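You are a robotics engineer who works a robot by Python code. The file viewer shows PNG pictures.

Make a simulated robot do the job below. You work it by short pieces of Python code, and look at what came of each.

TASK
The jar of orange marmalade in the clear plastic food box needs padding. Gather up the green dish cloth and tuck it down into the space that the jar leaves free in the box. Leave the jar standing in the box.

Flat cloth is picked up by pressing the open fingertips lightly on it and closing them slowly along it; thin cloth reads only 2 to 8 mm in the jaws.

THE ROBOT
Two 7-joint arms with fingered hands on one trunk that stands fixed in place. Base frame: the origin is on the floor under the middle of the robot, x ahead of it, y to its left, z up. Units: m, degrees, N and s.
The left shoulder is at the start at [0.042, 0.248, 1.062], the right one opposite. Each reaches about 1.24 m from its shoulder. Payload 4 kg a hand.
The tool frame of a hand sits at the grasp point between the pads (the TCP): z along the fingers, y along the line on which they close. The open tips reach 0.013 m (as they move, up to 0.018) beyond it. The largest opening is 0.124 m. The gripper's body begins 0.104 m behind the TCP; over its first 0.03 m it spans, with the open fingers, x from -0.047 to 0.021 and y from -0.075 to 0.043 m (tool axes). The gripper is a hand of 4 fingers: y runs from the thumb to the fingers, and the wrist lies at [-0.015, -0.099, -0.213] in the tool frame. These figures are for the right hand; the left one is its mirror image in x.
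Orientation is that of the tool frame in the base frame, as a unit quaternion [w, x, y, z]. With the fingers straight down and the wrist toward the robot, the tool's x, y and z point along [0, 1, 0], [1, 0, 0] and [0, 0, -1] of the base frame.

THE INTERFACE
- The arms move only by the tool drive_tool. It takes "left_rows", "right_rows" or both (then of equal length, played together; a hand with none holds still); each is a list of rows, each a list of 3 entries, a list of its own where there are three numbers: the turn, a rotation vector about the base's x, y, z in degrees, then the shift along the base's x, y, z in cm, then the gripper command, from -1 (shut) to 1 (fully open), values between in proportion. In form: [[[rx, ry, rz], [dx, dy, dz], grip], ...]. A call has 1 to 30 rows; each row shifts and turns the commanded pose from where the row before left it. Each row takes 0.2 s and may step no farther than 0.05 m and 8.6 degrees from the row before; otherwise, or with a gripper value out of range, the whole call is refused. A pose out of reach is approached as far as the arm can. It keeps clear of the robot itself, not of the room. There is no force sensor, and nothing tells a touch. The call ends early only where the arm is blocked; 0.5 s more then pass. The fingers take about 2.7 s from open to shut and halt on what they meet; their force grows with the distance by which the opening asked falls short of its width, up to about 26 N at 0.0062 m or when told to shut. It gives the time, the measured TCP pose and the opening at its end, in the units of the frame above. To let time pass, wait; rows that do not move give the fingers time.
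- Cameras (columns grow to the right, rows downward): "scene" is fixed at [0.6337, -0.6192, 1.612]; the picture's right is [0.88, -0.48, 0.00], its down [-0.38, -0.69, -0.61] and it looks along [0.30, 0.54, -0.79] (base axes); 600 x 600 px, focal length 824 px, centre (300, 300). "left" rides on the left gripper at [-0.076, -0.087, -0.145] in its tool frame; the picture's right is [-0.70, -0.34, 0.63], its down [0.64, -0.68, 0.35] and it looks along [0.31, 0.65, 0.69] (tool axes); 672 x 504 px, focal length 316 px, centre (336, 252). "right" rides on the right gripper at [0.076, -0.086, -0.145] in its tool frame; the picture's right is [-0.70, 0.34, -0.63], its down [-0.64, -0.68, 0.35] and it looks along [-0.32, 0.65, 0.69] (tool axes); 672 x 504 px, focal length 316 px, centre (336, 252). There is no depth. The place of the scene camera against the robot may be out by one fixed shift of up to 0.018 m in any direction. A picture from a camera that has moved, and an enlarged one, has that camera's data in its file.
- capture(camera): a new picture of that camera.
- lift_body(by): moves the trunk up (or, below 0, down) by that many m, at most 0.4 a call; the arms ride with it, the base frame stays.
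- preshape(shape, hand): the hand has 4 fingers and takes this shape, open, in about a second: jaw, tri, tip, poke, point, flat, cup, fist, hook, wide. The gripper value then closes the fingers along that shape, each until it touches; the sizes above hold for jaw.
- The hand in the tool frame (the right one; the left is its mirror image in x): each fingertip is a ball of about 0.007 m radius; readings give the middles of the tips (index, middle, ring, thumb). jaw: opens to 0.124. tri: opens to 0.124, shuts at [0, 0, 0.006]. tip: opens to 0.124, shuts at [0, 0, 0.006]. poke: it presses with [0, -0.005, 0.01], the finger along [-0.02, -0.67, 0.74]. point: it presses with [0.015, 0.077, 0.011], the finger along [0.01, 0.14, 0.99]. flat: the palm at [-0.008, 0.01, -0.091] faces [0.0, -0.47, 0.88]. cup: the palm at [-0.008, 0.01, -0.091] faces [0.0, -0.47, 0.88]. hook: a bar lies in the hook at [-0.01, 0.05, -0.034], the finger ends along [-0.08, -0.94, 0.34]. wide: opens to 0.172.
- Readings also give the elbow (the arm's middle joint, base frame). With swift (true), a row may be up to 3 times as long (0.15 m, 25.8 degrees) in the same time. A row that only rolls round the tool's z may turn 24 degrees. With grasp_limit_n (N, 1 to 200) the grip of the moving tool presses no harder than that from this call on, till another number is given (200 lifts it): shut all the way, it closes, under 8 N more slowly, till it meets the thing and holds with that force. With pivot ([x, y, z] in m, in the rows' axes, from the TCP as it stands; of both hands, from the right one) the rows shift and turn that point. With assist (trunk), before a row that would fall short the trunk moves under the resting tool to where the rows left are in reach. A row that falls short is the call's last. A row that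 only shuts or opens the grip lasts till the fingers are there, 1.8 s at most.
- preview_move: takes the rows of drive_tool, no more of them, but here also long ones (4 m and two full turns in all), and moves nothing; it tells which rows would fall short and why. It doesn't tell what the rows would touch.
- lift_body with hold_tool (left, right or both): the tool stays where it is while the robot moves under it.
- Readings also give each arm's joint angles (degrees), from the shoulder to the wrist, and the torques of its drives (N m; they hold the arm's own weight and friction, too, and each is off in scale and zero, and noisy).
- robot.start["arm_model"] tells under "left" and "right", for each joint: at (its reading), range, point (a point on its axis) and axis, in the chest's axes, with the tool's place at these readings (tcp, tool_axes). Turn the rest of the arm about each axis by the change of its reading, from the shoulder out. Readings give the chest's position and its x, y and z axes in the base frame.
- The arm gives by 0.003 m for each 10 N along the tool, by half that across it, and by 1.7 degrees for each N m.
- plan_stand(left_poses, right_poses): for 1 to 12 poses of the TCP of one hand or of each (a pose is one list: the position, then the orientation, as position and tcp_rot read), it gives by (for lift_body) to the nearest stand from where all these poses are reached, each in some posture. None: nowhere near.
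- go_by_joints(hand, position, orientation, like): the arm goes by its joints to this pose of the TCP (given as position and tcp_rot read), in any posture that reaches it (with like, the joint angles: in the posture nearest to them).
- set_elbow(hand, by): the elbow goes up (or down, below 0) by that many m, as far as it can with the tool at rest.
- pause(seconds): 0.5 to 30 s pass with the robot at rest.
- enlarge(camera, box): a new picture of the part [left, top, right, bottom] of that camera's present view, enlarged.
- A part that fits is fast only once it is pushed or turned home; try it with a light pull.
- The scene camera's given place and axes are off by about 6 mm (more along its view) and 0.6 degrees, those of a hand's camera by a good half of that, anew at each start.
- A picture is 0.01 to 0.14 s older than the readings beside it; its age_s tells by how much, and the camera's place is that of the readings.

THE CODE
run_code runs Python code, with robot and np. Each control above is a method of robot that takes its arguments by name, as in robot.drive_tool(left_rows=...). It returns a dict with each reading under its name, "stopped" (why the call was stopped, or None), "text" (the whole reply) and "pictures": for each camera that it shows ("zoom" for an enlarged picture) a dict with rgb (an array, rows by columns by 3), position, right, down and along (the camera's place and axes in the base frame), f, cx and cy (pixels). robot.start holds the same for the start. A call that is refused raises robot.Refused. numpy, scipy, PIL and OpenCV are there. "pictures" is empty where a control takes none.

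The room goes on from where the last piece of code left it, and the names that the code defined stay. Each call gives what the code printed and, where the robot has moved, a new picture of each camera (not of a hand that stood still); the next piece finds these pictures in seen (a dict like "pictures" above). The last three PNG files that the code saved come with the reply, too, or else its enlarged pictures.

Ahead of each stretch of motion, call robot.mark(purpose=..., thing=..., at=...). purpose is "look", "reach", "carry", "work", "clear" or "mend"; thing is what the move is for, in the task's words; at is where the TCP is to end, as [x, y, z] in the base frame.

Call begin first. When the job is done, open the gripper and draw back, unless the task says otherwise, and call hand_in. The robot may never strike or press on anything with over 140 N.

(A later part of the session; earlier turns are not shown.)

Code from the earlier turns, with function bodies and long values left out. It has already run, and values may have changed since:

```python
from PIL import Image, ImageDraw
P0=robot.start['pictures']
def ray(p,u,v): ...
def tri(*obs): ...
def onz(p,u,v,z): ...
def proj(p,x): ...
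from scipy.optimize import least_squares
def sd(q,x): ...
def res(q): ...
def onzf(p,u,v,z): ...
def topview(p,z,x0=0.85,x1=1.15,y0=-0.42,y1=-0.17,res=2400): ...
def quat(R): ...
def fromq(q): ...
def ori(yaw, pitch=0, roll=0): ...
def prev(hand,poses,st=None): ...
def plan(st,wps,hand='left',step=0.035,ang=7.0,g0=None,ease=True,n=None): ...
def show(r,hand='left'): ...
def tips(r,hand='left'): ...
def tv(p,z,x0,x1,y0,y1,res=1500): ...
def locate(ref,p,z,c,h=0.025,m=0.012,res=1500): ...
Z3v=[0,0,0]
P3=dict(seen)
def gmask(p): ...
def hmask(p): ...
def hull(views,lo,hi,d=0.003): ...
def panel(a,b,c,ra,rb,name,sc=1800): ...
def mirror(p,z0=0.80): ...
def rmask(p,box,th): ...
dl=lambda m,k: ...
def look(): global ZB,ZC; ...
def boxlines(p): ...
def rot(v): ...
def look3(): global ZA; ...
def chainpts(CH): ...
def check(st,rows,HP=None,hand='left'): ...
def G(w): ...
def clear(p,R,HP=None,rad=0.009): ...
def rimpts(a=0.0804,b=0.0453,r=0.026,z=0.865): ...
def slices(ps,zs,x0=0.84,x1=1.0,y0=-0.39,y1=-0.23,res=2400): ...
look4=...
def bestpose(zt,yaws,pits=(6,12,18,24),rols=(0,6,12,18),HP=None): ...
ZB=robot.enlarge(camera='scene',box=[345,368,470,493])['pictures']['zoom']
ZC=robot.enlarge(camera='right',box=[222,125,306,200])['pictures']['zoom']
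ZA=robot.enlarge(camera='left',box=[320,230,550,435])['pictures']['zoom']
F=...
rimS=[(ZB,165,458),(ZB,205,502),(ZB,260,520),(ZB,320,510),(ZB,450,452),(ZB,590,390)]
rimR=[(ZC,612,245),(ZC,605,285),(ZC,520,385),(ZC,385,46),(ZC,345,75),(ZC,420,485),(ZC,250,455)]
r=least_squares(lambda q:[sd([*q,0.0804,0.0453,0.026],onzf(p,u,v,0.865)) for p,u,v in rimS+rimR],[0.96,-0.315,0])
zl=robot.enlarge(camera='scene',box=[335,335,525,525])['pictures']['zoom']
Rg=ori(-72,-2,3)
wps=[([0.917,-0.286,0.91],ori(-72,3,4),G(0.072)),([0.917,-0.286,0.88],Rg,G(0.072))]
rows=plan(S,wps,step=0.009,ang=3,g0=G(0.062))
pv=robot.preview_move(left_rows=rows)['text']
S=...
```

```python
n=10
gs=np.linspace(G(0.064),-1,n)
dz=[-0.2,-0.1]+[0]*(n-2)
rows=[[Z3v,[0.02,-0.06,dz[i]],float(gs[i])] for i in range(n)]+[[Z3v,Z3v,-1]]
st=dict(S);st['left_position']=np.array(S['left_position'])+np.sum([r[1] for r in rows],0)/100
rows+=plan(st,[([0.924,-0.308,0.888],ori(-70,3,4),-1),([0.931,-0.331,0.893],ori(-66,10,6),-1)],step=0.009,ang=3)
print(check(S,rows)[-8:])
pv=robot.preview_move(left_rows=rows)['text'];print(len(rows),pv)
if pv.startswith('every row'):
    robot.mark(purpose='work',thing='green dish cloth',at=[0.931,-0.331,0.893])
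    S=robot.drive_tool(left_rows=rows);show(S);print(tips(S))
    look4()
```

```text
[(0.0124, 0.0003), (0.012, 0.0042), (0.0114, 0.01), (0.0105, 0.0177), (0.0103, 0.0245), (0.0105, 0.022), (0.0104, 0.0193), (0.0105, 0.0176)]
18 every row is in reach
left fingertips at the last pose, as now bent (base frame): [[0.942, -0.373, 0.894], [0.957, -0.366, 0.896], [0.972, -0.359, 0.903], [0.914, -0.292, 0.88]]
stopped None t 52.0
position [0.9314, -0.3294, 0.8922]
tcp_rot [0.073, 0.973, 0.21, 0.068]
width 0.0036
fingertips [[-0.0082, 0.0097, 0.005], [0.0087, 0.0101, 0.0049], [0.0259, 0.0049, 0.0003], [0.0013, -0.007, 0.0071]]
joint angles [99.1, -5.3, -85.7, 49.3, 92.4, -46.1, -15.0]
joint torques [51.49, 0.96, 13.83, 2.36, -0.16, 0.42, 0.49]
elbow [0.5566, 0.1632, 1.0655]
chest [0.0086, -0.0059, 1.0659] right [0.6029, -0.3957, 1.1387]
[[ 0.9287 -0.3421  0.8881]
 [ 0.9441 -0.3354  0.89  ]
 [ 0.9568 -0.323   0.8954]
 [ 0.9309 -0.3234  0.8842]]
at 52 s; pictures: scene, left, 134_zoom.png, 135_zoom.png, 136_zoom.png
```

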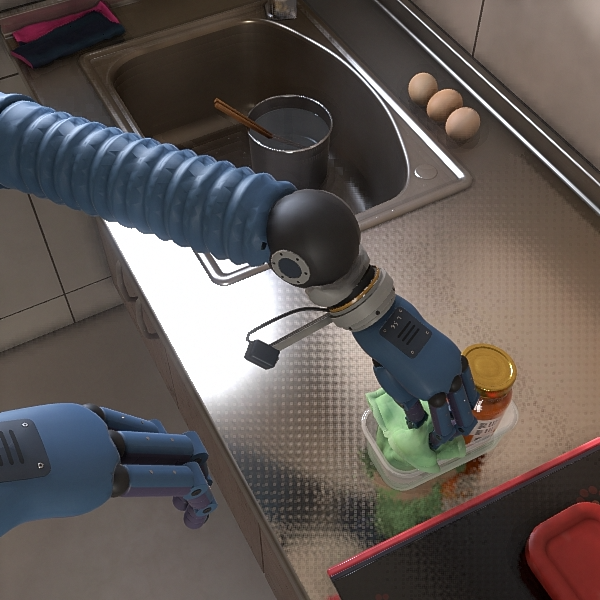

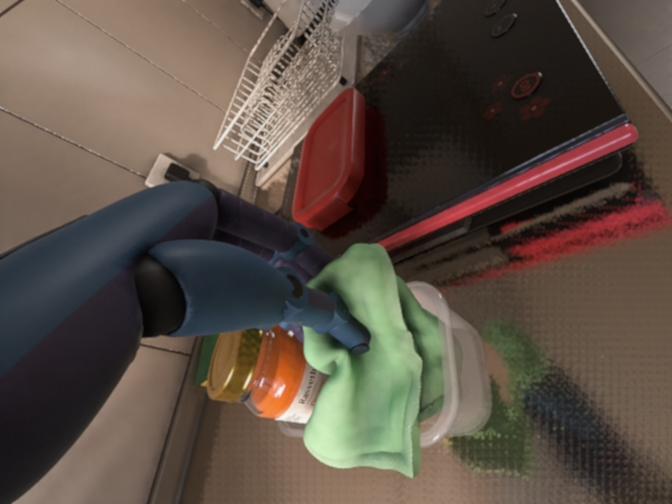

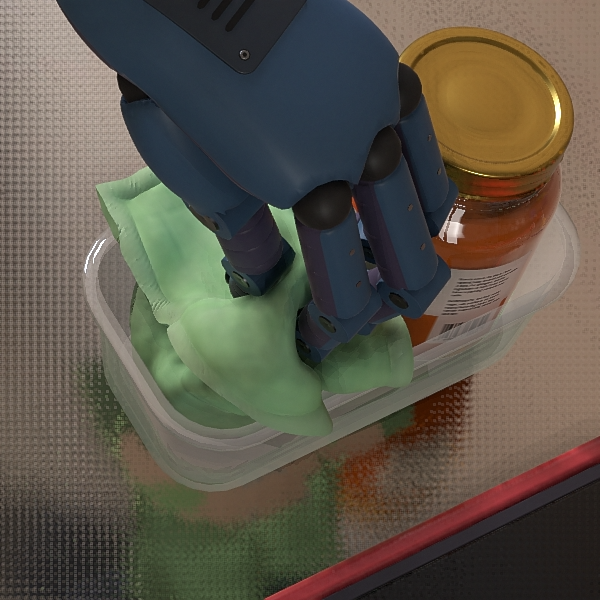

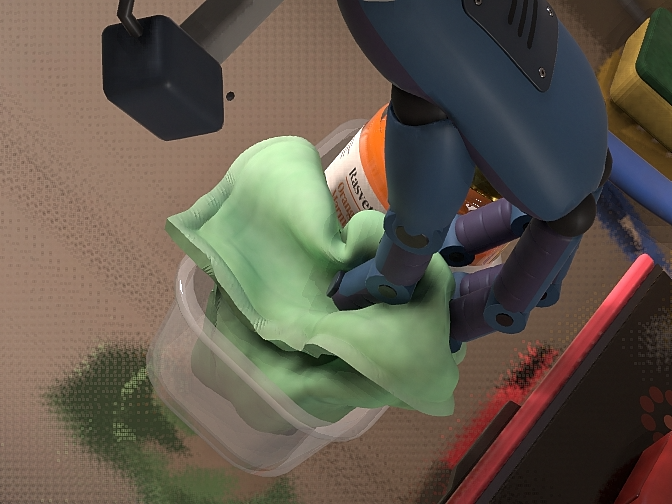

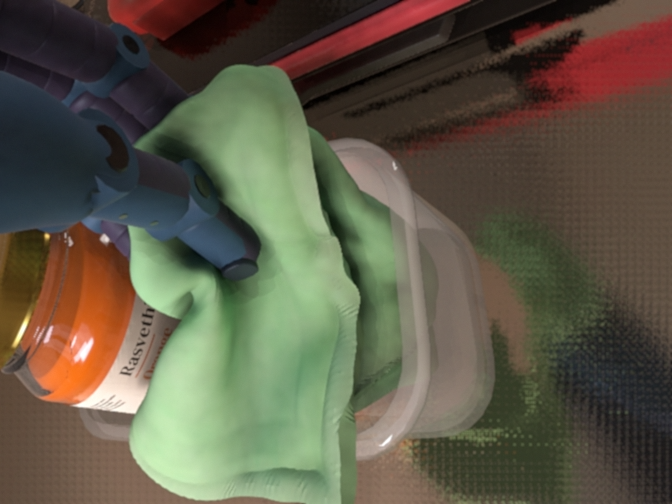

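```python
F={'left corner':[(ZB,97,187),(ZC,166,221),(seen['left'],414,476)],'right end':[(ZB,330,428),(ZC,452,412),(ZA,275,68)],'left far':[(ZC,285,138),(ZA,133,455)],'hem kink':[(ZB,168,325),(ZC,312,347),(ZA,335,240)],'hem kink2':[(ZB,152,300),(ZC,268,335),(ZA,355,310)]}
for k,o in F.items():
    x,e=tri(*o);print(k,x,e)
rimS=[(ZB,100,238),(ZB,84,275),(ZB,110,345),(ZB,150,412),(ZB,185,448),(ZB,230,460),(ZB,270,452),(ZB,400,395),(ZB,520,335),(ZB,572,295),(ZB,579,255)]
rimR=[(ZC,178,285),(ZC,186,325),(ZC,250,385),(ZC,300,430),(ZC,340,440),(ZC,365,432),(ZC,345,122),(ZC,320,140)]
r=least_squares(lambda q:[sd([*q,0.0804,0.0453,0.026],onzf(p,u,v,0.865)) for p,u,v in rimS+rimR],[0.96,-0.315,0]);print(r.x,np.round(r.fun,4))
print('lid',onz(ZB,484,102,0.9227))
```

```text
left corner [ 0.909  -0.2594  0.8731] [0.0021, 0.0016, 0.0014]
right end [ 0.916  -0.3764  0.893 ] [0.0048, 0.002, 0.0043]
left far [ 0.9436 -0.2699  0.9087] [0.0001, 0.0001]
hem kink [ 0.8971 -0.3209  0.8876] [0.0028, 0.0043, 0.0022]
hem kink2 [ 0.9012 -0.3064  0.8745] [0.004, 0.0052, 0.0017]
[ 0.96435029 -0.3178118  -0.03316911] [ 0.0009 -0.0012 -0.002  -0.0015 -0.0014 -0.001  -0.0001  0.0019  0.0015
 -0.0008 -0.002  -0.001   0.0022  0.0011  0.0013  0.0002 -0.      0.0004
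  0.0003]
lid [ 1.0153 -0.3139  0.9227]
at 52 s; pictures: none, as the robot has not moved
```

```python
BOX=[0.9645,-0.3178,-0.033,0.0804,0.0453,0.026];JAR=np.array([1.013,-0.315])
wps=[([0.937,-0.36,0.889],ori(-64,22,6),-1)]
rows=plan(S,wps,step=0.007,ang=3)
ck=check(S,rows);print(ck)
pv=robot.preview_move(left_rows=rows)['text'];print(len(rows),pv)
if pv.startswith('every row') and np.min(ck)>0.003:
    robot.mark(purpose='work',thing='green dish cloth',at=[0.937,-0.36,0.889])
    S=robot.drive_tool(left_rows=rows);show(S)
    look4()
```

```text
[(0.0122, 0.0186), (0.013, 0.0157), (0.0145, 0.013), (0.0163, 0.0098), (0.0178, 0.0055), (0.0189, 0.0034)]
6 every row is in reach
left fingertips at the last pose, as now bent (base frame): [[0.936, -0.375, 0.887], [0.95, -0.366, 0.89], [0.961, -0.353, 0.893], [0.937, -0.356, 0.882]]
stopped None t 53.8
position [0.9362, -0.361, 0.8916]
tcp_rot [0.172, 0.952, 0.234, 0.093]
width 0.0
fingertips [[-0.0116, 0.0072, 0.006], [0.0073, 0.0107, 0.0065], [0.0268, 0.0048, 0.0019], [0.0013, -0.0061, 0.0063]]
joint angles [96.8, -3.7, -86.5, 53.7, 87.4, -32.3, -7.9]
joint torques [48.27, -1.68, 13.2, 3.47, -0.17, 0.28, 0.52]
elbow [0.5569, 0.1785, 1.0474]
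chest [0.0082, -0.0033, 1.0665] right [0.603, -0.3954, 1.1386]
at 54 s; pictures: scene, left, 140_zoom.png, 141_zoom.png, 142_zoom.png
```

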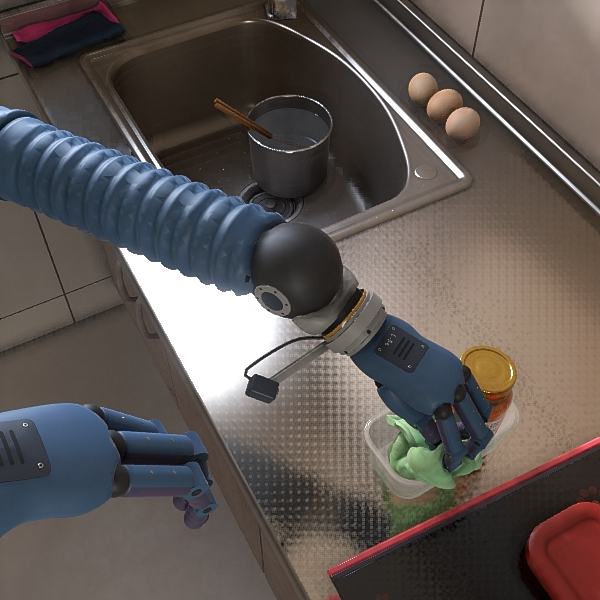

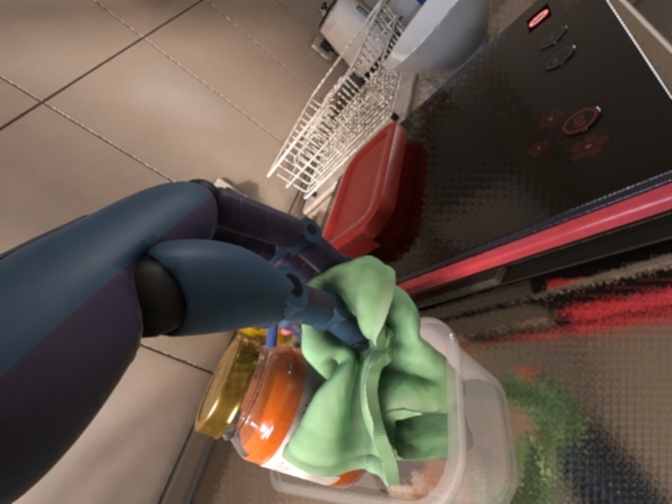

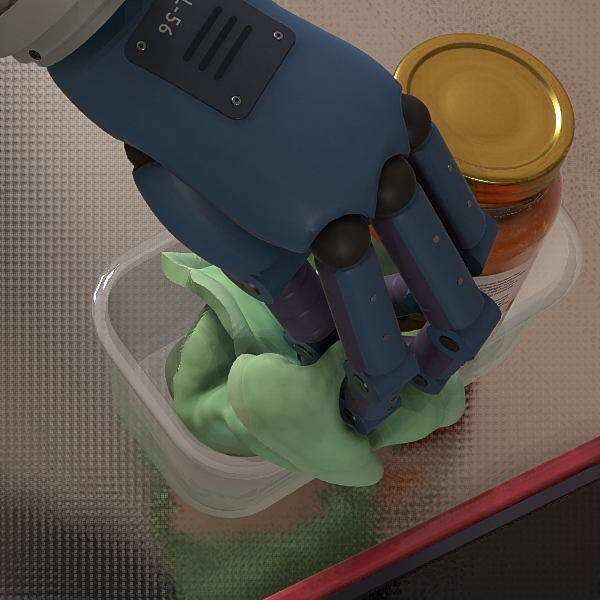

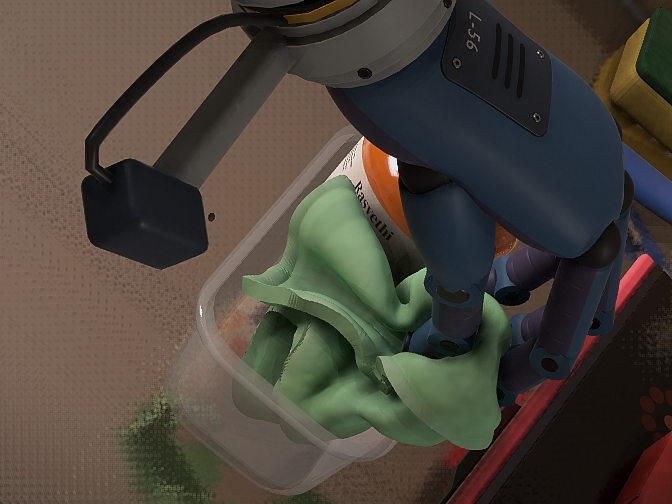

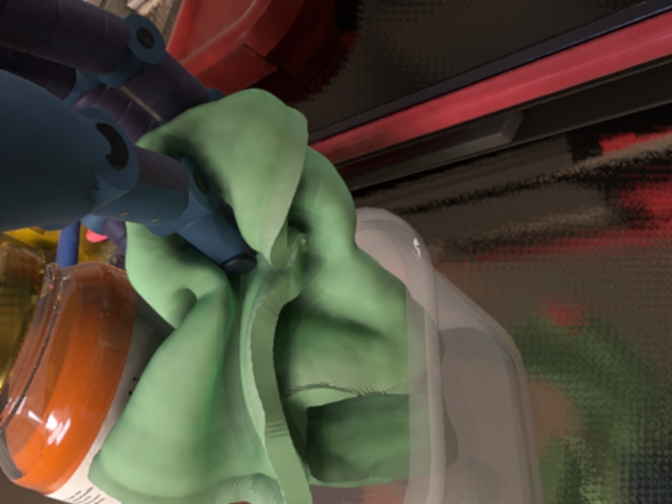

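```python
F={'left corner':[(ZB,162,255),(ZC,243,280),(seen['left'],395,486)],'right end':[(ZB,380,480),(ZC,490,447),(ZA,265,92)],'left far':[(ZC,340,177),(ZA,92,468)],'tube end':[(ZB,462,410),(ZC,505,400)]}
for k,o in F.items():
    x,e=tri(*o);print(k,x,e)
rimS=[(ZB,160,235),(ZB,108,268),(ZB,93,305),(ZB,115,365),(ZB,160,435),(ZB,200,470),(ZB,240,478),(ZB,520,335),(ZB,575,295),(ZB,583,255)]
rimR=[(ZC,197,300),(ZC,203,345),(ZC,260,405),(ZC,320,450),(ZC,355,458),(ZC,345,128),(ZC,290,180),(ZC,230,245)]
r=least_squares(lambda q:[sd([*q,0.0804,0.0453,0.026],onzf(p,u,v,0.865)) for p,u,v in rimS+rimR],[0.96,-0.315,0]);print(r.x,np.round(r.fun,4))
print('lid',onz(ZB,484,108,0.9227))
BOX=[*r.x,0.0804,0.0453,0.026];JAR=onz(ZB,484,108,0.9227)[:2]-[0.002,0.001]
def bestpose(zt,yaws,pits=(6,12,18,24),rols=(0,6,12,18),HP=None):
  for yaw in yaws:
    best=[]
    for pit in pits:
      for rol in rols:
        R=ori(yaw,pit,rol)
        for x in np.arange(0.91,0.945,0.003):
          for y in np.arange(-0.345,-0.30,0.003):
            best.append((min(clear([x,y,zt],R,HP)),yaw,pit,rol,round(float(x),3),round(float(y),3)))
    best.sort(reverse=True);print(zt,best[:3])
bestpose(0.838,(-40,-55,-70))
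```

```text
left corner [ 0.9153 -0.2901  0.8692] [0.0025, 0.0013, 0.0018]
right end [ 0.9203 -0.3967  0.8954] [0.0026, 0.0043, 0.002]
left far [ 0.9618 -0.2919  0.8977] [0.0006, 0.0006]
tube end [ 0.9579 -0.3899  0.8844] [0.0062, 0.0062]
[ 0.96287095 -0.32273238  0.04962452] [ 0.0002 -0.0004 -0.002  -0.0021 -0.0003 -0.0018 -0.0031 -0.0001 -0.0004
 -0.0009 -0.002   0.0011  0.0035  0.0022  0.0005 -0.0006 -0.0002 -0.    ]
lid [ 1.0139 -0.3157  0.9227]
0.838 [(0.0086, -40, 24, 0, 0.928, -0.33), (0.0085, -40, 24, 0, 0.928, -0.327), (0.0084, -40, 24, 6, 0.931, -0.33)]
0.838 [(0.0111, -55, 24, 0, 0.925, -0.33), (0.0108, -55, 18, 0, 0.922, -0.324), (0.0108, -55, 18, 0, 0.922, -0.327)]
0.838 [(0.0115, -70, 18, 18, 0.931, -0.321), (0.0107, -70, 18, 0, 0.925, -0.324), (0.0106, -70, 18, 6, 0.922, -0.324)]
at 54 s; pictures: none, as the robot has not moved
```

```python
Rc=fromq(S['left_tcp_rot'])
Rt=rot([-15,-4,0])*Rc
wps=[([0.9355,-0.359,0.890],rot([-10,-3,0])*Rc,-1),([0.934,-0.347,0.882],Rt,-1)]
rows=plan(S,wps,step=0.006,ang=3.5)
ck=check(S,rows);print(ck)
pv=robot.preview_move(left_rows=rows)['text'];print(len(rows),pv)
if pv.startswith('every row') and np.min(ck)>0.003:
    robot.mark(purpose='work',thing='green dish cloth',at=[0.934,-0.347,0.882])
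    S=robot.drive_tool(left_rows=rows);show(S)
    look4();ZA=robot.enlarge(camera='left',box=[260,230,560,504])['pictures']['zoom']
```

```text
[(0.0182, 0.0086), (0.0182, 0.008), (0.018, 0.0071), (0.0176, 0.0064), (0.0159, 0.0077), (0.0141, 0.0094), (0.0127, 0.0087)]
7 every row is in reach
left fingertips at the last pose, as now bent (base frame): [[0.928, -0.361, 0.88], [0.947, -0.354, 0.882], [0.959, -0.338, 0.882], [0.935, -0.346, 0.872]]
stopped None t 55.7
position [0.936, -0.3482, 0.8809]
tcp_rot [0.303, 0.918, 0.235, 0.097]
width 0.0
fingertips [[-0.0086, 0.0069, 0.0056], [0.0101, 0.0111, 0.0069], [0.0257, 0.0018, 0.0022], [0.004, -0.0058, 0.0058]]
joint angles [90.3, 2.5, -83.0, 61.9, 83.5, -17.5, -6.5]
joint torques [49.31, -2.78, 17.4, 4.67, -0.25, 0.52, 0.54]
elbow [0.5598, 0.2349, 0.9904]
chest [0.0083, -0.0031, 1.0665] right [0.6028, -0.3956, 1.139]
at 56 s; pictures: scene, left, 147_zoom.png, 148_zoom.png, 149_zoom.png
```

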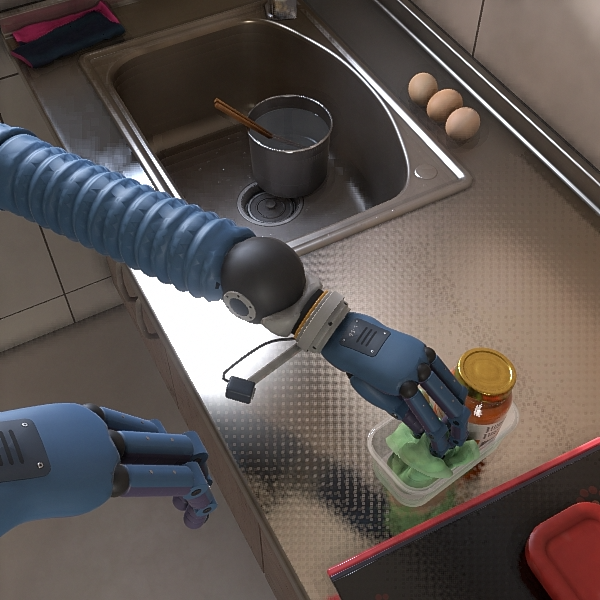

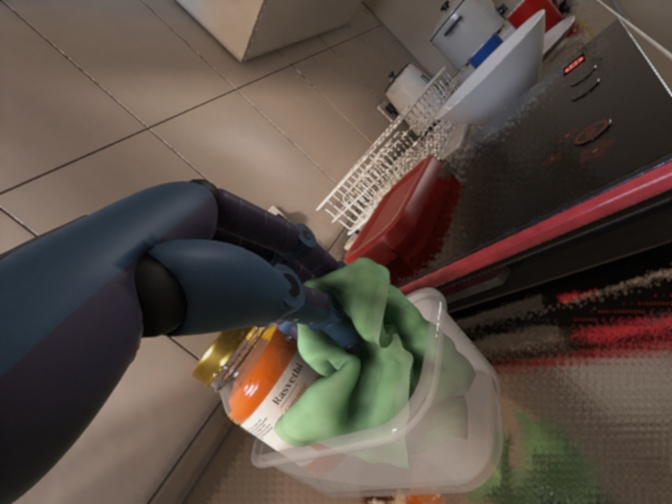

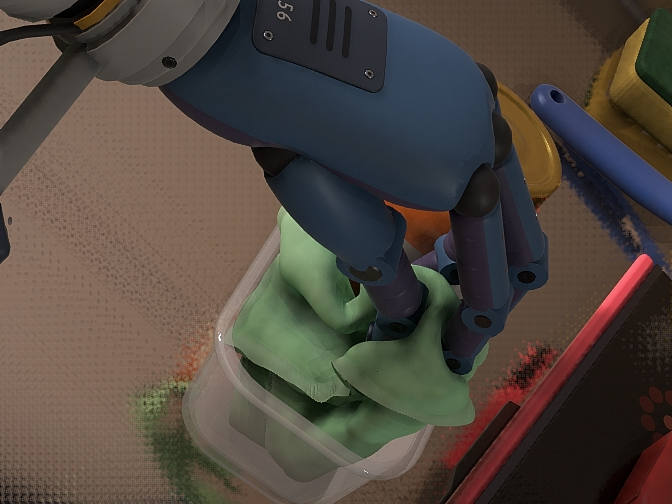

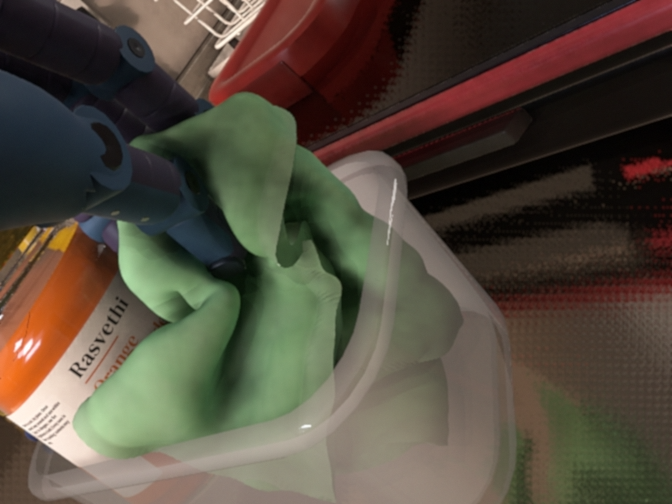

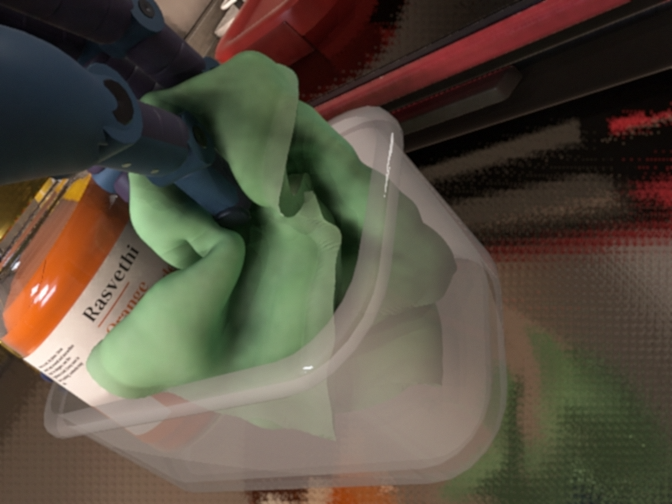

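```python
Image.fromarray(ZB['rgb']).save('b.png')
rimR=[(ZC,217,330),(ZC,222,362),(ZC,280,418),(ZC,340,462),(ZC,380,478),(ZC,410,468),(ZC,430,435),(ZC,275,228),(ZC,240,285)]
r=least_squares(lambda q:[sd([*q,0.0804,0.0453,0.026],onzf(p,u,v,0.865)) for p,u,v in rimR],[0.96,-0.32,0.1]);print(r.x,np.round(r.fun,4))
```

```text
[ 0.96158753 -0.33025309  0.14807706] [-0.0004  0.0003 -0.0001  0.0002 -0.     -0.0005 -0.0001  0.0001 -0.0005]
at 56 s; pictures: b.png
```

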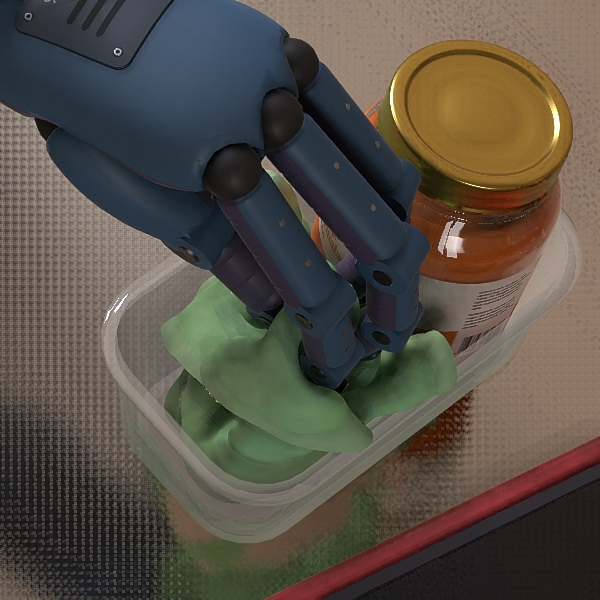

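```python
rimS=[(ZB,170,255),(ZB,120,290),(ZB,102,330),(ZB,125,390),(ZB,170,455),(ZB,215,495),(ZB,260,503),(ZB,300,492),(ZB,450,395),(ZB,570,305),(ZB,583,262)]
r=least_squares(lambda q:[sd([*q,0.0804,0.0453,0.026],onzf(p,u,v,0.865)) for p,u,v in rimR+rimS],[0.96,-0.32,0.1]);print(r.x)
BOX=[*r.x,0.0804,0.0453,0.026];JAR=onz(ZB,482,113,0.9227)[:2]-[0.002,0.001];print(JAR)
bestpose(0.838,(-45,-60))
wps=[([0.931,-0.327,0.876],ori(-60,24,6),-1),([0.927,-0.319,0.862],ori(-56,15,6),-1),([0.925,-0.328,0.84],ori(-52,15,6),-1)]
rows=plan(S,wps,step=0.007,ang=3)
ck=check(S,rows);print(ck)
pv=robot.preview_move(left_rows=rows)['text'];print(len(rows),pv)
if pv.startswith('every row') and np.min(ck)>0.003:
    robot.mark(purpose='work',thing='green dish cloth',at=[0.925,-0.328,0.84])
    S=robot.drive_tool(left_rows=rows);show(S)
    look4()
```

```text
[ 0.96225518 -0.32838954  0.14092215]
[ 1.0102 -0.3179]
0.838 [(0.0099, -45, 24, 0, 0.925, -0.336), (0.0098, -45, 18, 6, 0.925, -0.333), (0.0096, -45, 24, 0, 0.925, -0.333)]
0.838 [(0.0117, -60, 18, 6, 0.925, -0.333), (0.0115, -60, 24, 6, 0.928, -0.336), (0.0111, -60, 18, 0, 0.922, -0.333)]
[(0.0088, 0.0139), (0.008, 0.016), (0.0074, 0.0186), (0.0067, 0.0217), (0.0061, 0.0202), (0.0061, 0.0157), (0.0063, 0.0112), (0.0068, 0.007), (0.0067, 0.0043), (0.0073, 0.0038), (0.0078, 0.0045), (0.0083, 0.0058), (0.0089, 0.0073), (0.0095, 0.0089)]
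14 every row is in reach
left fingertips at the last pose, as now bent (base frame): [[0.922, -0.339, 0.835], [0.94, -0.33, 0.837], [0.945, -0.312, 0.841], [0.925, -0.322, 0.833]]
stopped None t 59.0
position [0.9235, -0.3265, 0.8412]
tcp_rot [0.109, 0.934, 0.329, 0.091]
width 0.0
fingertips [[-0.0052, 0.0068, 0.0061], [0.0101, 0.0111, 0.0069], [0.027, 0.0024, 0.0015], [0.0055, -0.0049, 0.0052]]
joint angles [98.3, -1.5, -93.5, 60.4, 69.8, -36.7, 20.1]
joint torques [47.52, -0.3, 14.16, 1.58, -0.42, 0.11, 0.47]
elbow [0.5622, 0.1976, 1.0558]
chest [0.0078, -0.004, 1.0658] right [0.6027, -0.3954, 1.1388]
at 59 s; pictures: scene, left, 153_zoom.png, 154_zoom.png, 155_zoom.png
```

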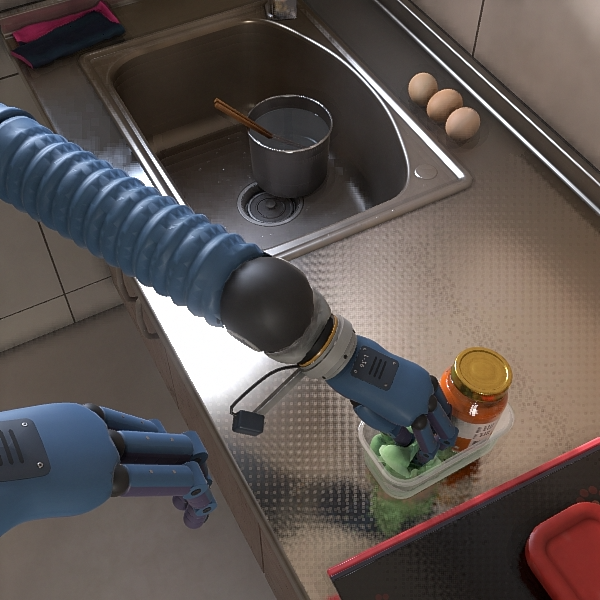

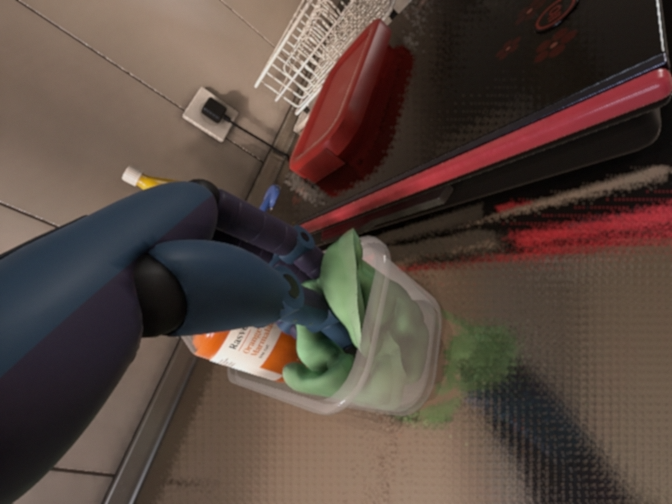

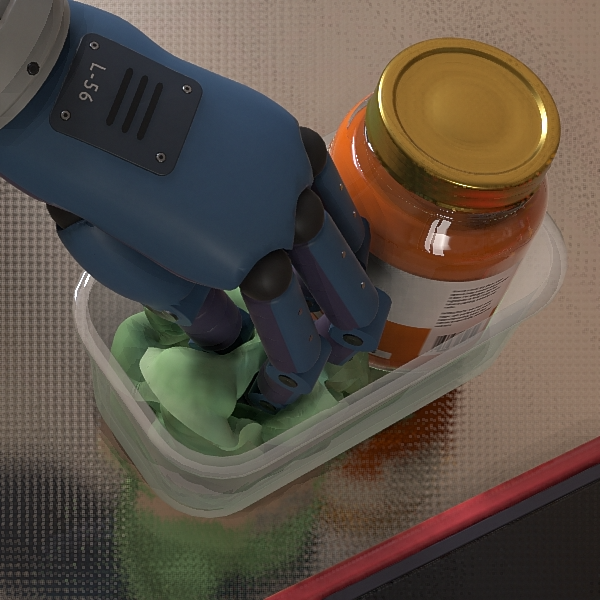

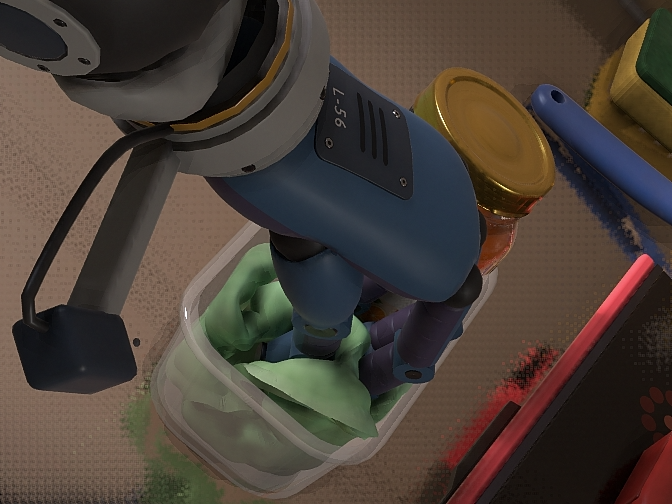

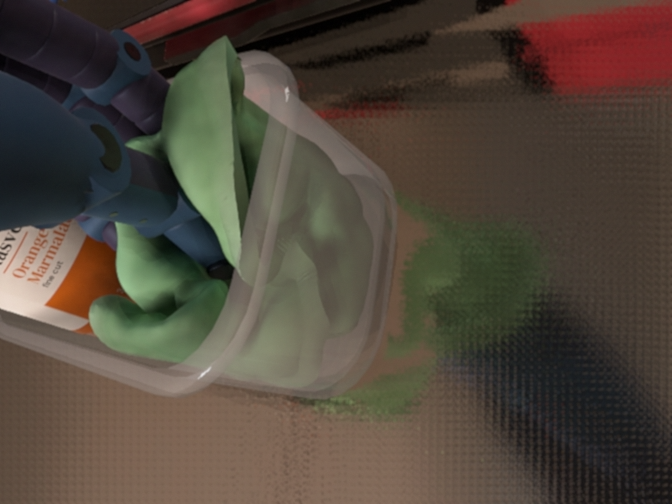

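```python
rimS=[(ZB,88,270),(ZB,74,310),(ZB,100,375),(ZB,150,448),(ZB,190,478),(ZB,230,484),(ZB,270,474),(ZB,420,385),(ZB,550,305),(ZB,566,262)]
rimR=[(ZC,181,305),(ZC,190,345),(ZC,250,408),(ZC,300,450),(ZC,340,465),(ZC,372,455),(ZC,440,368),(ZC,250,222),(ZC,205,265)]
r=least_squares(lambda q:[sd([*q,0.0804,0.0453,0.026],onzf(p,u,v,0.865)) for p,u,v in rimR+rimS],[0.96,-0.32,0.1]);print(r.x)
BOX=[*r.x,0.0804,0.0453,0.026];JAR=onz(ZB,468,111,0.9227)[:2]-[0.002,0.001];print(JAR)
Rp=ori(-52,16,6)
rows=plan(S,[([0.921,-0.327,0.833],Rp,-1)],step=0.003,ang=3)
ck=check(S,rows);print(ck)
robot.mark(purpose='work',thing='green dish cloth',at=[0.921,-0.327,0.833])
S=robot.drive_tool(left_rows=rows+[[Z3v,Z3v,-1]]*2);show(S)
if S['stopped'] is None:
    rows=[[Z3v,[0,0,0.1],G(0.008)],[Z3v,[0,0,0.15],G(0.015)],[Z3v,[-0.03,0.03,0.2],G(0.02)],[Z3v,[-0.03,0.03,0.25],G(0.022)]]
    st=dict(S);st['left_position']=np.array(S['left_position'])+np.sum([r[1] for r in rows],0)/100
    rows+=plan(st,[([0.918,-0.323,0.875],Rp,G(0.026)),([0.912,-0.31,0.93],ori(-55,14,6),G(0.03))],step=0.008,ang=4,g0=G(0.022))
    print(check(S,rows))
    robot.mark(purpose='clear',thing='green dish cloth',at=[0.912,-0.31,0.93])
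    S=robot.drive_tool(left_rows=rows);show(S)
look4()
```

```text
[ 0.95712239 -0.32095059  0.04411901]
[ 1.0068 -0.3152]
[(0.0085, 0.0081), (0.0094, 0.0075), (0.0104, 0.0072), (0.0109, 0.0068)]
stopped None t 60.2
position [0.9225, -0.3275, 0.8351]
tcp_rot [0.115, 0.932, 0.329, 0.095]
width 0.0
fingertips [[-0.0052, 0.0068, 0.0061], [0.0101, 0.0111, 0.0069], [0.027, 0.0024, 0.0015], [0.0055, -0.0049, 0.0052]]
joint angles [97.9, -1.2, -93.8, 61.1, 67.9, -36.0, 21.6]
joint torques [44.26, -2.02, 11.86, 2.39, 0.09, -0.64, 0.54]
elbow [0.562, 0.202, 1.0536]
chest [0.0076, -0.004, 1.0658] right [0.6027, -0.3956, 1.1387]
[(0.0096, 0.0068), (0.0096, 0.007), (0.0098, 0.0078), (0.01, 0.0085), (0.0104, 0.0094), (0.0108, 0.0105), (0.0112, 0.0125), (0.0118, 0.0155), (0.0126, 0.017), (0.0136, 0.0178), (0.0155, 0.0188), (0.02, 0.0225), (0.0211, 0.0278), (0.0232, 0.0329), (0.0261, 0.0375), (0.029, 0.0414), (0.0316, 0.0447), (0.034, 0.0477)]
stopped None t 64.1
position [0.9114, -0.3104, 0.9267]
tcp_rot [0.1, 0.943, 0.307, 0.086]
width 0.0297
fingertips [[-0.0073, 0.0223, 0.0042], [0.0082, 0.0217, 0.0044], [0.0262, 0.0223, 0.0006], [0.0003, -0.0226, 0.0071]]
joint angles [103.0, 0.9, -90.0, 63.5, 77.2, -42.3, 13.8]
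joint torques [49.56, 2.2, 17.18, 0.57, -0.33, 0.22, 0.47]
elbow [0.557, 0.2205, 1.0968]
chest [0.0082, -0.0042, 1.0657] right [0.6028, -0.3955, 1.1388]
at 64 s; pictures: scene, left, 159_zoom.png, 160_zoom.png, 161_zoom.png
```

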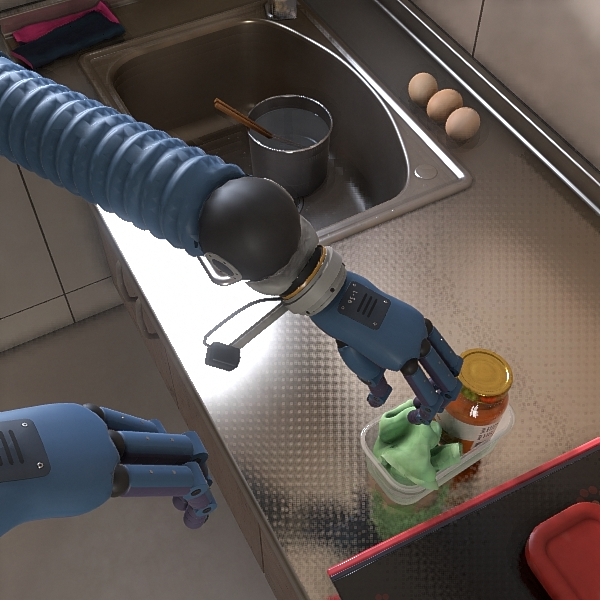

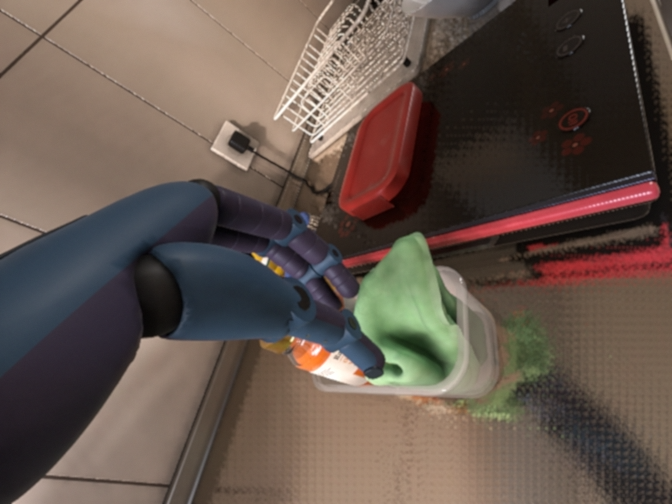

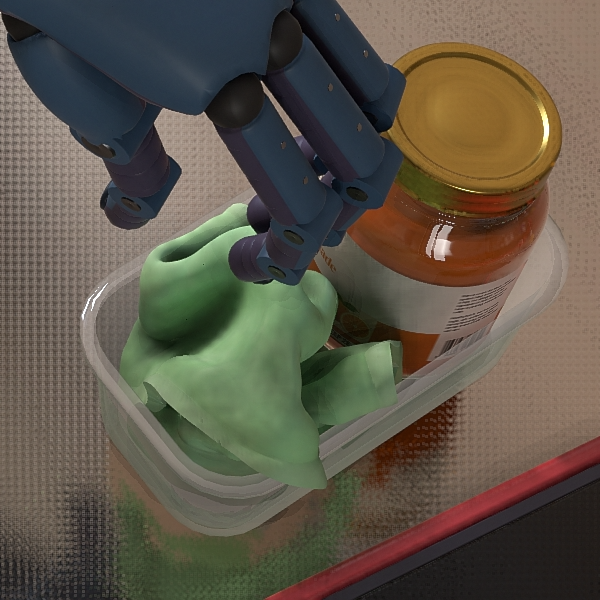

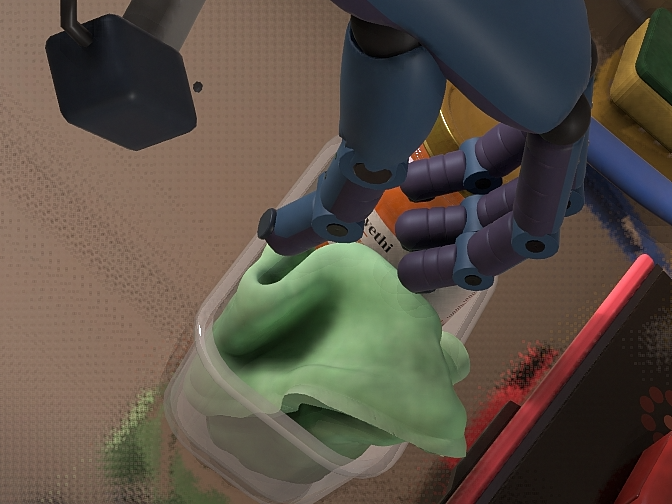

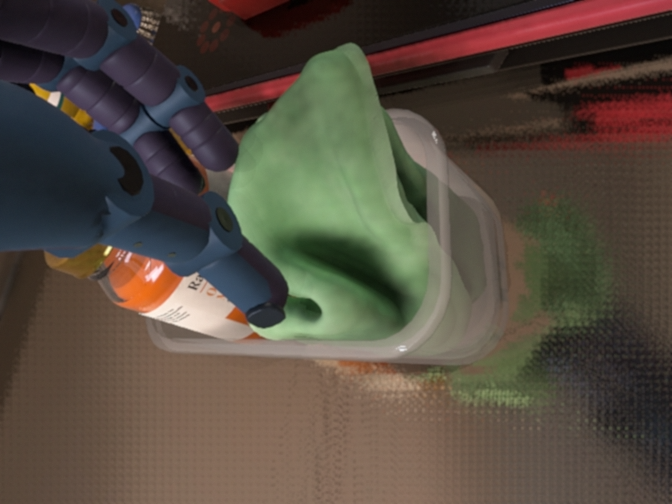

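```python
ZB=robot.enlarge(camera='scene',box=[352,385,477,510])['pictures']['zoom']
ZC=robot.enlarge(camera='right',box=[230,138,314,206])['pictures']['zoom']
ZA=robot.enlarge(camera='left',box=[305,220,525,415])['pictures']['zoom']
```

```text
at 64 s; pictures: 163_zoom.png, 164_zoom.png, 165_zoom.png
```

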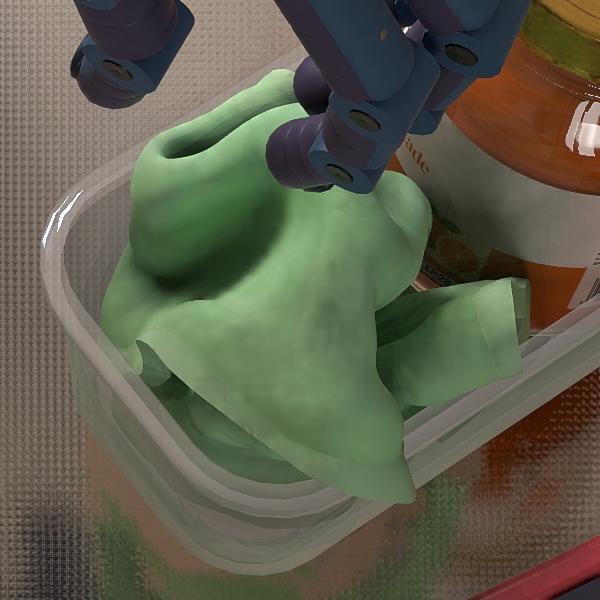

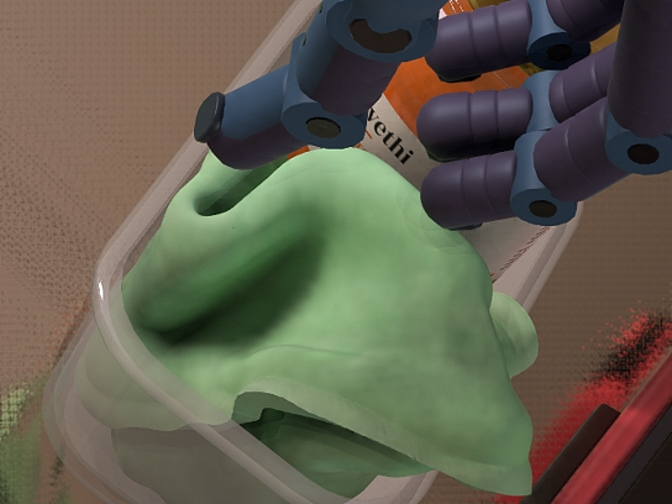

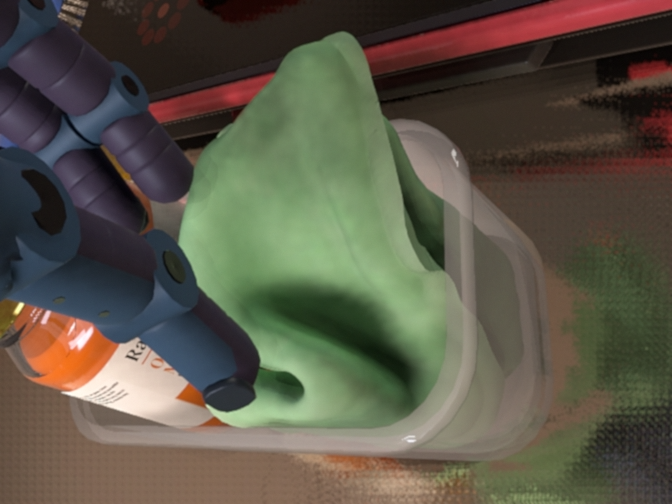

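```python
F={'right tip':[(ZB,414,500),(ZC,528,492),(ZA,345,33)],'hem kink':[(ZB,140,340),(ZC,245,396),(ZA,432,268)],'loop hole':[(ZB,166,156),(ZC,200,212),(ZA,303,392)],'right shoulder':[(ZB,376,315),(ZC,490,290),(ZA,195,185)],'tube end':[(ZB,520,372),(ZC,536,350)],'top':[(ZB,350,200),(ZC,420,215)],'top2':[(ZB,300,130),(ZC,345,150)],'far left':[(ZB,278,70),(ZC,215,150),(ZA,215,415)]}
for k,o in F.items():
    x,e=tri(*o);print(k,x,e)
rimS=[(ZB,110,165),(ZB,60,208),(ZB,42,255),(ZB,70,330),(ZB,150,442),(ZB,200,497),(ZB,260,515),(ZB,320,505),(ZB,480,418),(ZB,590,355)]
rimR=[(ZC,95,280),(ZC,100,335),(ZC,170,410),(ZC,270,490),(ZC,150,188),(ZC,280,30),(ZC,580,215),(ZC,560,275)]
r=least_squares(lambda q:[sd([*q,0.0804,0.0453,0.026],onzf(p,u,v,0.865)) for p,u,v in rimR+rimS],[0.96,-0.32,0.1]);print(r.x,np.round(r.fun,4))
BOX=[*r.x,0.0804,0.0453,0.026]
zl=robot.enlarge(camera='scene',box=[335,335,525,525])['pictures']['zoom'];JAR=onz(zl,471,116,0.9227)[:2]-[0.002,0.001];print(JAR)
slices([ZB,ZC,ZA],[0.865,0.88,0.895,0.905])
```

```text
right tip [ 0.9064 -0.3902  0.8911] [0.0032, 0.0018, 0.0021]
hem kink [ 0.8842 -0.3283  0.8741] [0.0029, 0.0025, 0.0017]
loop hole [ 0.9111 -0.2958  0.88  ] [0.0015, 0.0013, 0.0004]
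right shoulder [ 0.9287 -0.3502  0.9044] [0.0092, 0.0052, 0.0106]
tube end [ 0.9446 -0.3741  0.8891] [0.0004, 0.0004]
top [ 0.9288 -0.3327  0.9084] [0.0008, 0.0008]
top2 [ 0.9312 -0.3118  0.904 ] [0.0014, 0.0014]
far left [ 0.9454 -0.2874  0.8708] [0.0038, 0.0057, 0.0029]
[ 0.95752487 -0.32583066  0.05374163] [-0.0019  0.0019  0.0033  0.0026 -0.0023 -0.0006 -0.0016  0.0014 -0.0006
 -0.0015 -0.0013 -0.0016 -0.001  -0.0011 -0.0022 -0.0028 -0.0012 -0.0004]
[ 1.0065 -0.3172]
at 64 s; pictures: sl.png
```

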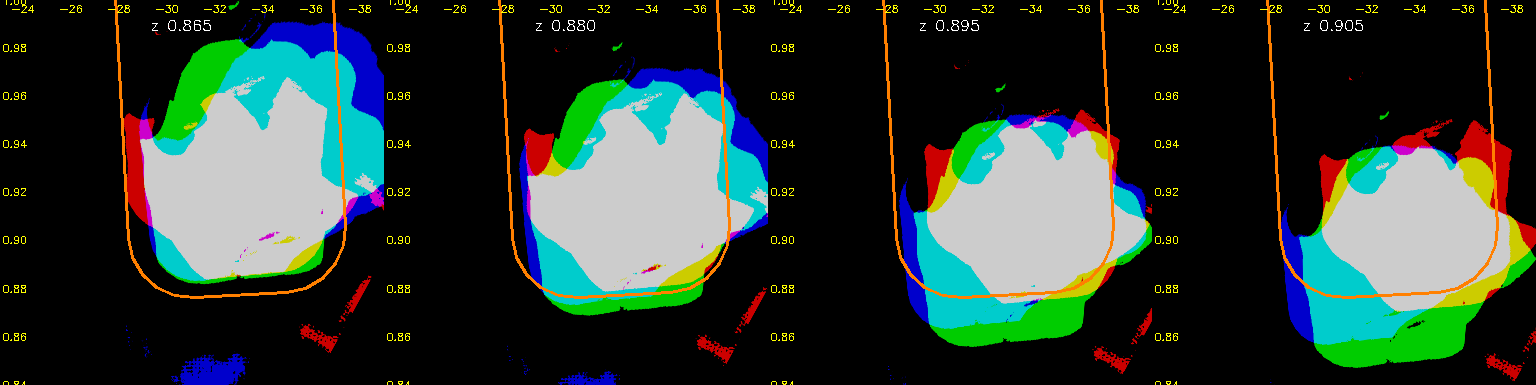

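```python
print('hob near corner',tri((P0['scene'],330,570),(P0['right'],258,265)))
print('hob far corner',tri((P0['right'],337,163),(P3['left'],361,177)))
print('red box near-left',tri((P0['scene'],530,535),(P0['right'],333,215)), tri((P0['right'],345,198),(P3['left'],413,117)))
for z in (0.86,0.87,0.88,0.9): print(z,onz(P0['scene'],330,570,z),onz(P0['scene'],600,437,z),onz(P0['scene'],527,545,z),onz(P0['scene'],580,503,z))
# thumb outline at the 0.07 opening, from earlier pictures of this hand
z1=robot.enlarge(camera='right',box=[230,60,350,175])['pictures']['zoom']
z2=robot.enlarge(camera='scene',box=[320,290,480,450])['pictures']['zoom']
```

```text
hob near corner (array([ 0.7841, -0.3994,  0.8609]), [0.0045, 0.0045])
hob far corner (array([ 1.1435, -0.4195,  0.8417]), [0.0008, 0.0008])
red box near-left (array([ 0.9618, -0.4621,  0.8798]), [0.0003, 0.0003]) (array([ 1.0437, -0.4732,  0.8719]), [0.0055, 0.0055])
0.86 [ 0.7878 -0.396   0.86  ] [ 1.0989 -0.41    0.86  ] [ 0.9618 -0.4645  0.86  ] [ 1.0333 -0.4559  0.86  ]
0.87 [ 0.7857 -0.3989  0.87  ] [ 1.0927 -0.4128  0.87  ] [ 0.9574 -0.4665  0.87  ] [ 1.0279 -0.458   0.87  ]
0.88 [ 0.7837 -0.4019  0.88  ] [ 1.0865 -0.4155  0.88  ] [ 0.9531 -0.4686  0.88  ] [ 1.0226 -0.4602  0.88  ]
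0.9 [ 0.7796 -0.4078  0.9   ] [ 1.0742 -0.4211  0.9   ] [ 0.9443 -0.4727  0.9   ] [ 1.012  -0.4646  0.9   ]
at 64 s; pictures: 167_zoom.png, 168_zoom.png
```

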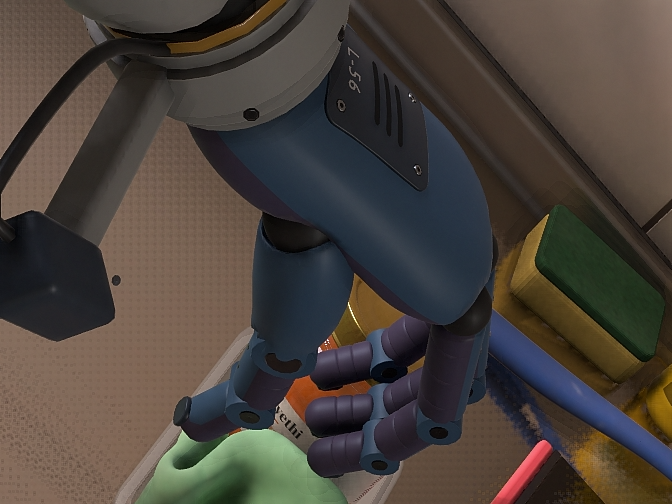

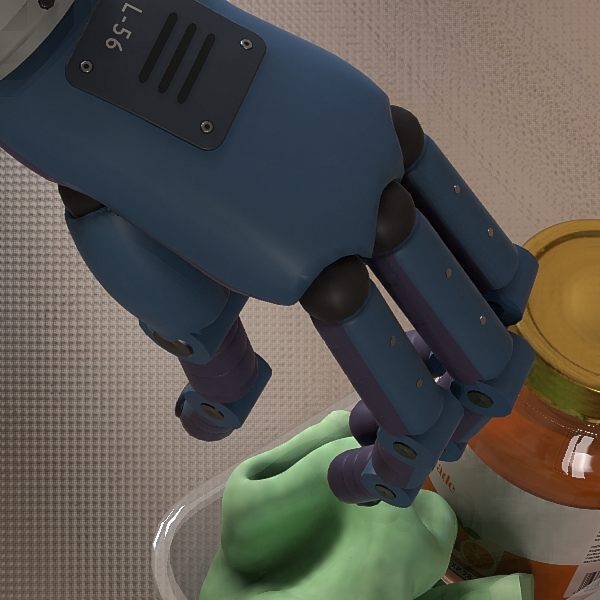

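```python
T=np.array(S['left_position']);Rl=fromq(S['left_tcp_rot'])
for k,o in {'IP':[(z1,248,416),(z2,211,410)],'MCP':[(z1,284,361),(z2,174,343)],'base':[(z1,297,232),(z2,78,198)]}.items():
    x,e=tri(*o);print(k,np.round(Rl.inv().apply(x-T),3),e)
TH=np.array([0,-0.052,0.004])
Rk=ori(-80,33,1)
def at(tip,R): return np.array(tip)-R.apply(TH)
CO=[[(x,0.052,0.005),(x,0.066,-0.016),(x,0.07,-0.045),(x,0.04,-0.085)] for x in (-0.008,0.009,0.026)]+[[tuple(TH),(0,-0.036,-0.017),(0,-0.022,-0.048),(0,-0.02,-0.1)]]
HO=chainpts(CO)
for tip in ([0.904,-0.366,0.893],[0.904,-0.354,0.872],[0.906,-0.348,0.85],[0.907,-0.346,0.825]):
    p=at(tip,Rk);W=p+Rk.apply(HO);print(np.round(p,3),clear(p,Rk,HO),'finger tips',np.round(W[[0,18,36]],3).tolist())
print(prev('left',[(at([0.904,-0.368,0.92],Rk),Rk),(at([0.907,-0.346,0.825],Rk),Rk)],S))
Rm=ori(-68,24,3)
wps=[(at([0.90,-0.325,0.932],Rm),Rm,G(0.075)),(at([0.904,-0.368,0.917],Rk),Rk,G(0.09))]
rows=plan(S,wps,step=0.018,ang=5,g0=G(0.04))
print(check(S,rows,HO))
pv=robot.preview_move(left_rows=rows)['text'];print(len(rows),pv)
if pv.startswith('every row'):
    robot.mark(purpose='reach',thing='green dish cloth',at=at([0.904,-0.368,0.917],Rk).tolist())
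    S=robot.drive_tool(left_rows=rows);show(S);print(tips(S))
    look4()
```

```text
IP [-0.013 -0.013 -0.025] [0.0014, 0.0014]
MCP [-0.018 -0.013 -0.065] [0.0011, 0.0011]
base [-0.016 -0.025 -0.121] [0.0007, 0.0007]
[ 0.911 -0.407  0.925] (0.0695, 0.0191) finger tips [[0.911, -0.454, 0.949], [0.928, -0.451, 0.949], [0.945, -0.448, 0.949]]
[ 0.911 -0.395  0.904] (0.0649, 0.0067) finger tips [[0.911, -0.442, 0.928], [0.928, -0.439, 0.928], [0.945, -0.436, 0.928]]
[ 0.913 -0.389  0.882] (0.0611, 0.0093) finger tips [[0.913, -0.436, 0.906], [0.93, -0.433, 0.906], [0.947, -0.43, 0.906]]
[ 0.914 -0.387  0.857] (0.0554, 0.0085) finger tips [[0.914, -0.434, 0.881], [0.931, -0.431, 0.881], [0.948, -0.428, 0.881]]
every row is in reach
left fingertips at the last pose, as now bent (base frame): [[0.909, -0.409, 0.864], [0.926, -0.406, 0.864], [0.942, -0.4, 0.868], [0.911, -0.371, 0.838]]
[(0.0221, 0.0424), (0.033, 0.0473), (0.0482, 0.054), (0.0656, 0.0597), (0.0678, 0.0596), (0.068, 0.0573), (0.0692, 0.0523), (0.0707, 0.0472), (0.0722, 0.043)]
9 every row is in reach
left fingertips at the last pose, as now bent (base frame): [[0.906, -0.431, 0.956], [0.923, -0.428, 0.956], [0.939, -0.422, 0.96], [0.908, -0.393, 0.93]]
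stopped None t 66.6
position [0.9112, -0.4091, 0.9469]
tcp_rot [0.282, 0.955, 0.085, 0.033]
width 0.085
fingertips [[-0.0077, 0.0496, 0.0051], [0.0092, 0.0488, 0.0049], [0.0254, 0.0503, 0.0009], [0.0006, -0.0499, 0.0042]]
joint angles [94.0, -8.2, -74.2, 44.2, 119.8, -39.3, -49.6]
joint torques [50.02, -1.79, 12.25, 6.11, 0.23, 0.24, 0.47]
elbow [0.5517, 0.1402, 1.0245]
chest [0.0103, -0.0053, 1.0635] right [0.6029, -0.3955, 1.139]
[[ 0.9113 -0.4542  0.9695]
 [ 0.9278 -0.4504  0.9695]
 [ 0.9435 -0.4466  0.9739]
 [ 0.9051 -0.37    0.9162]]
at 67 s; pictures: scene, left, 172_zoom.png, 173_zoom.png, 174_zoom.png
```

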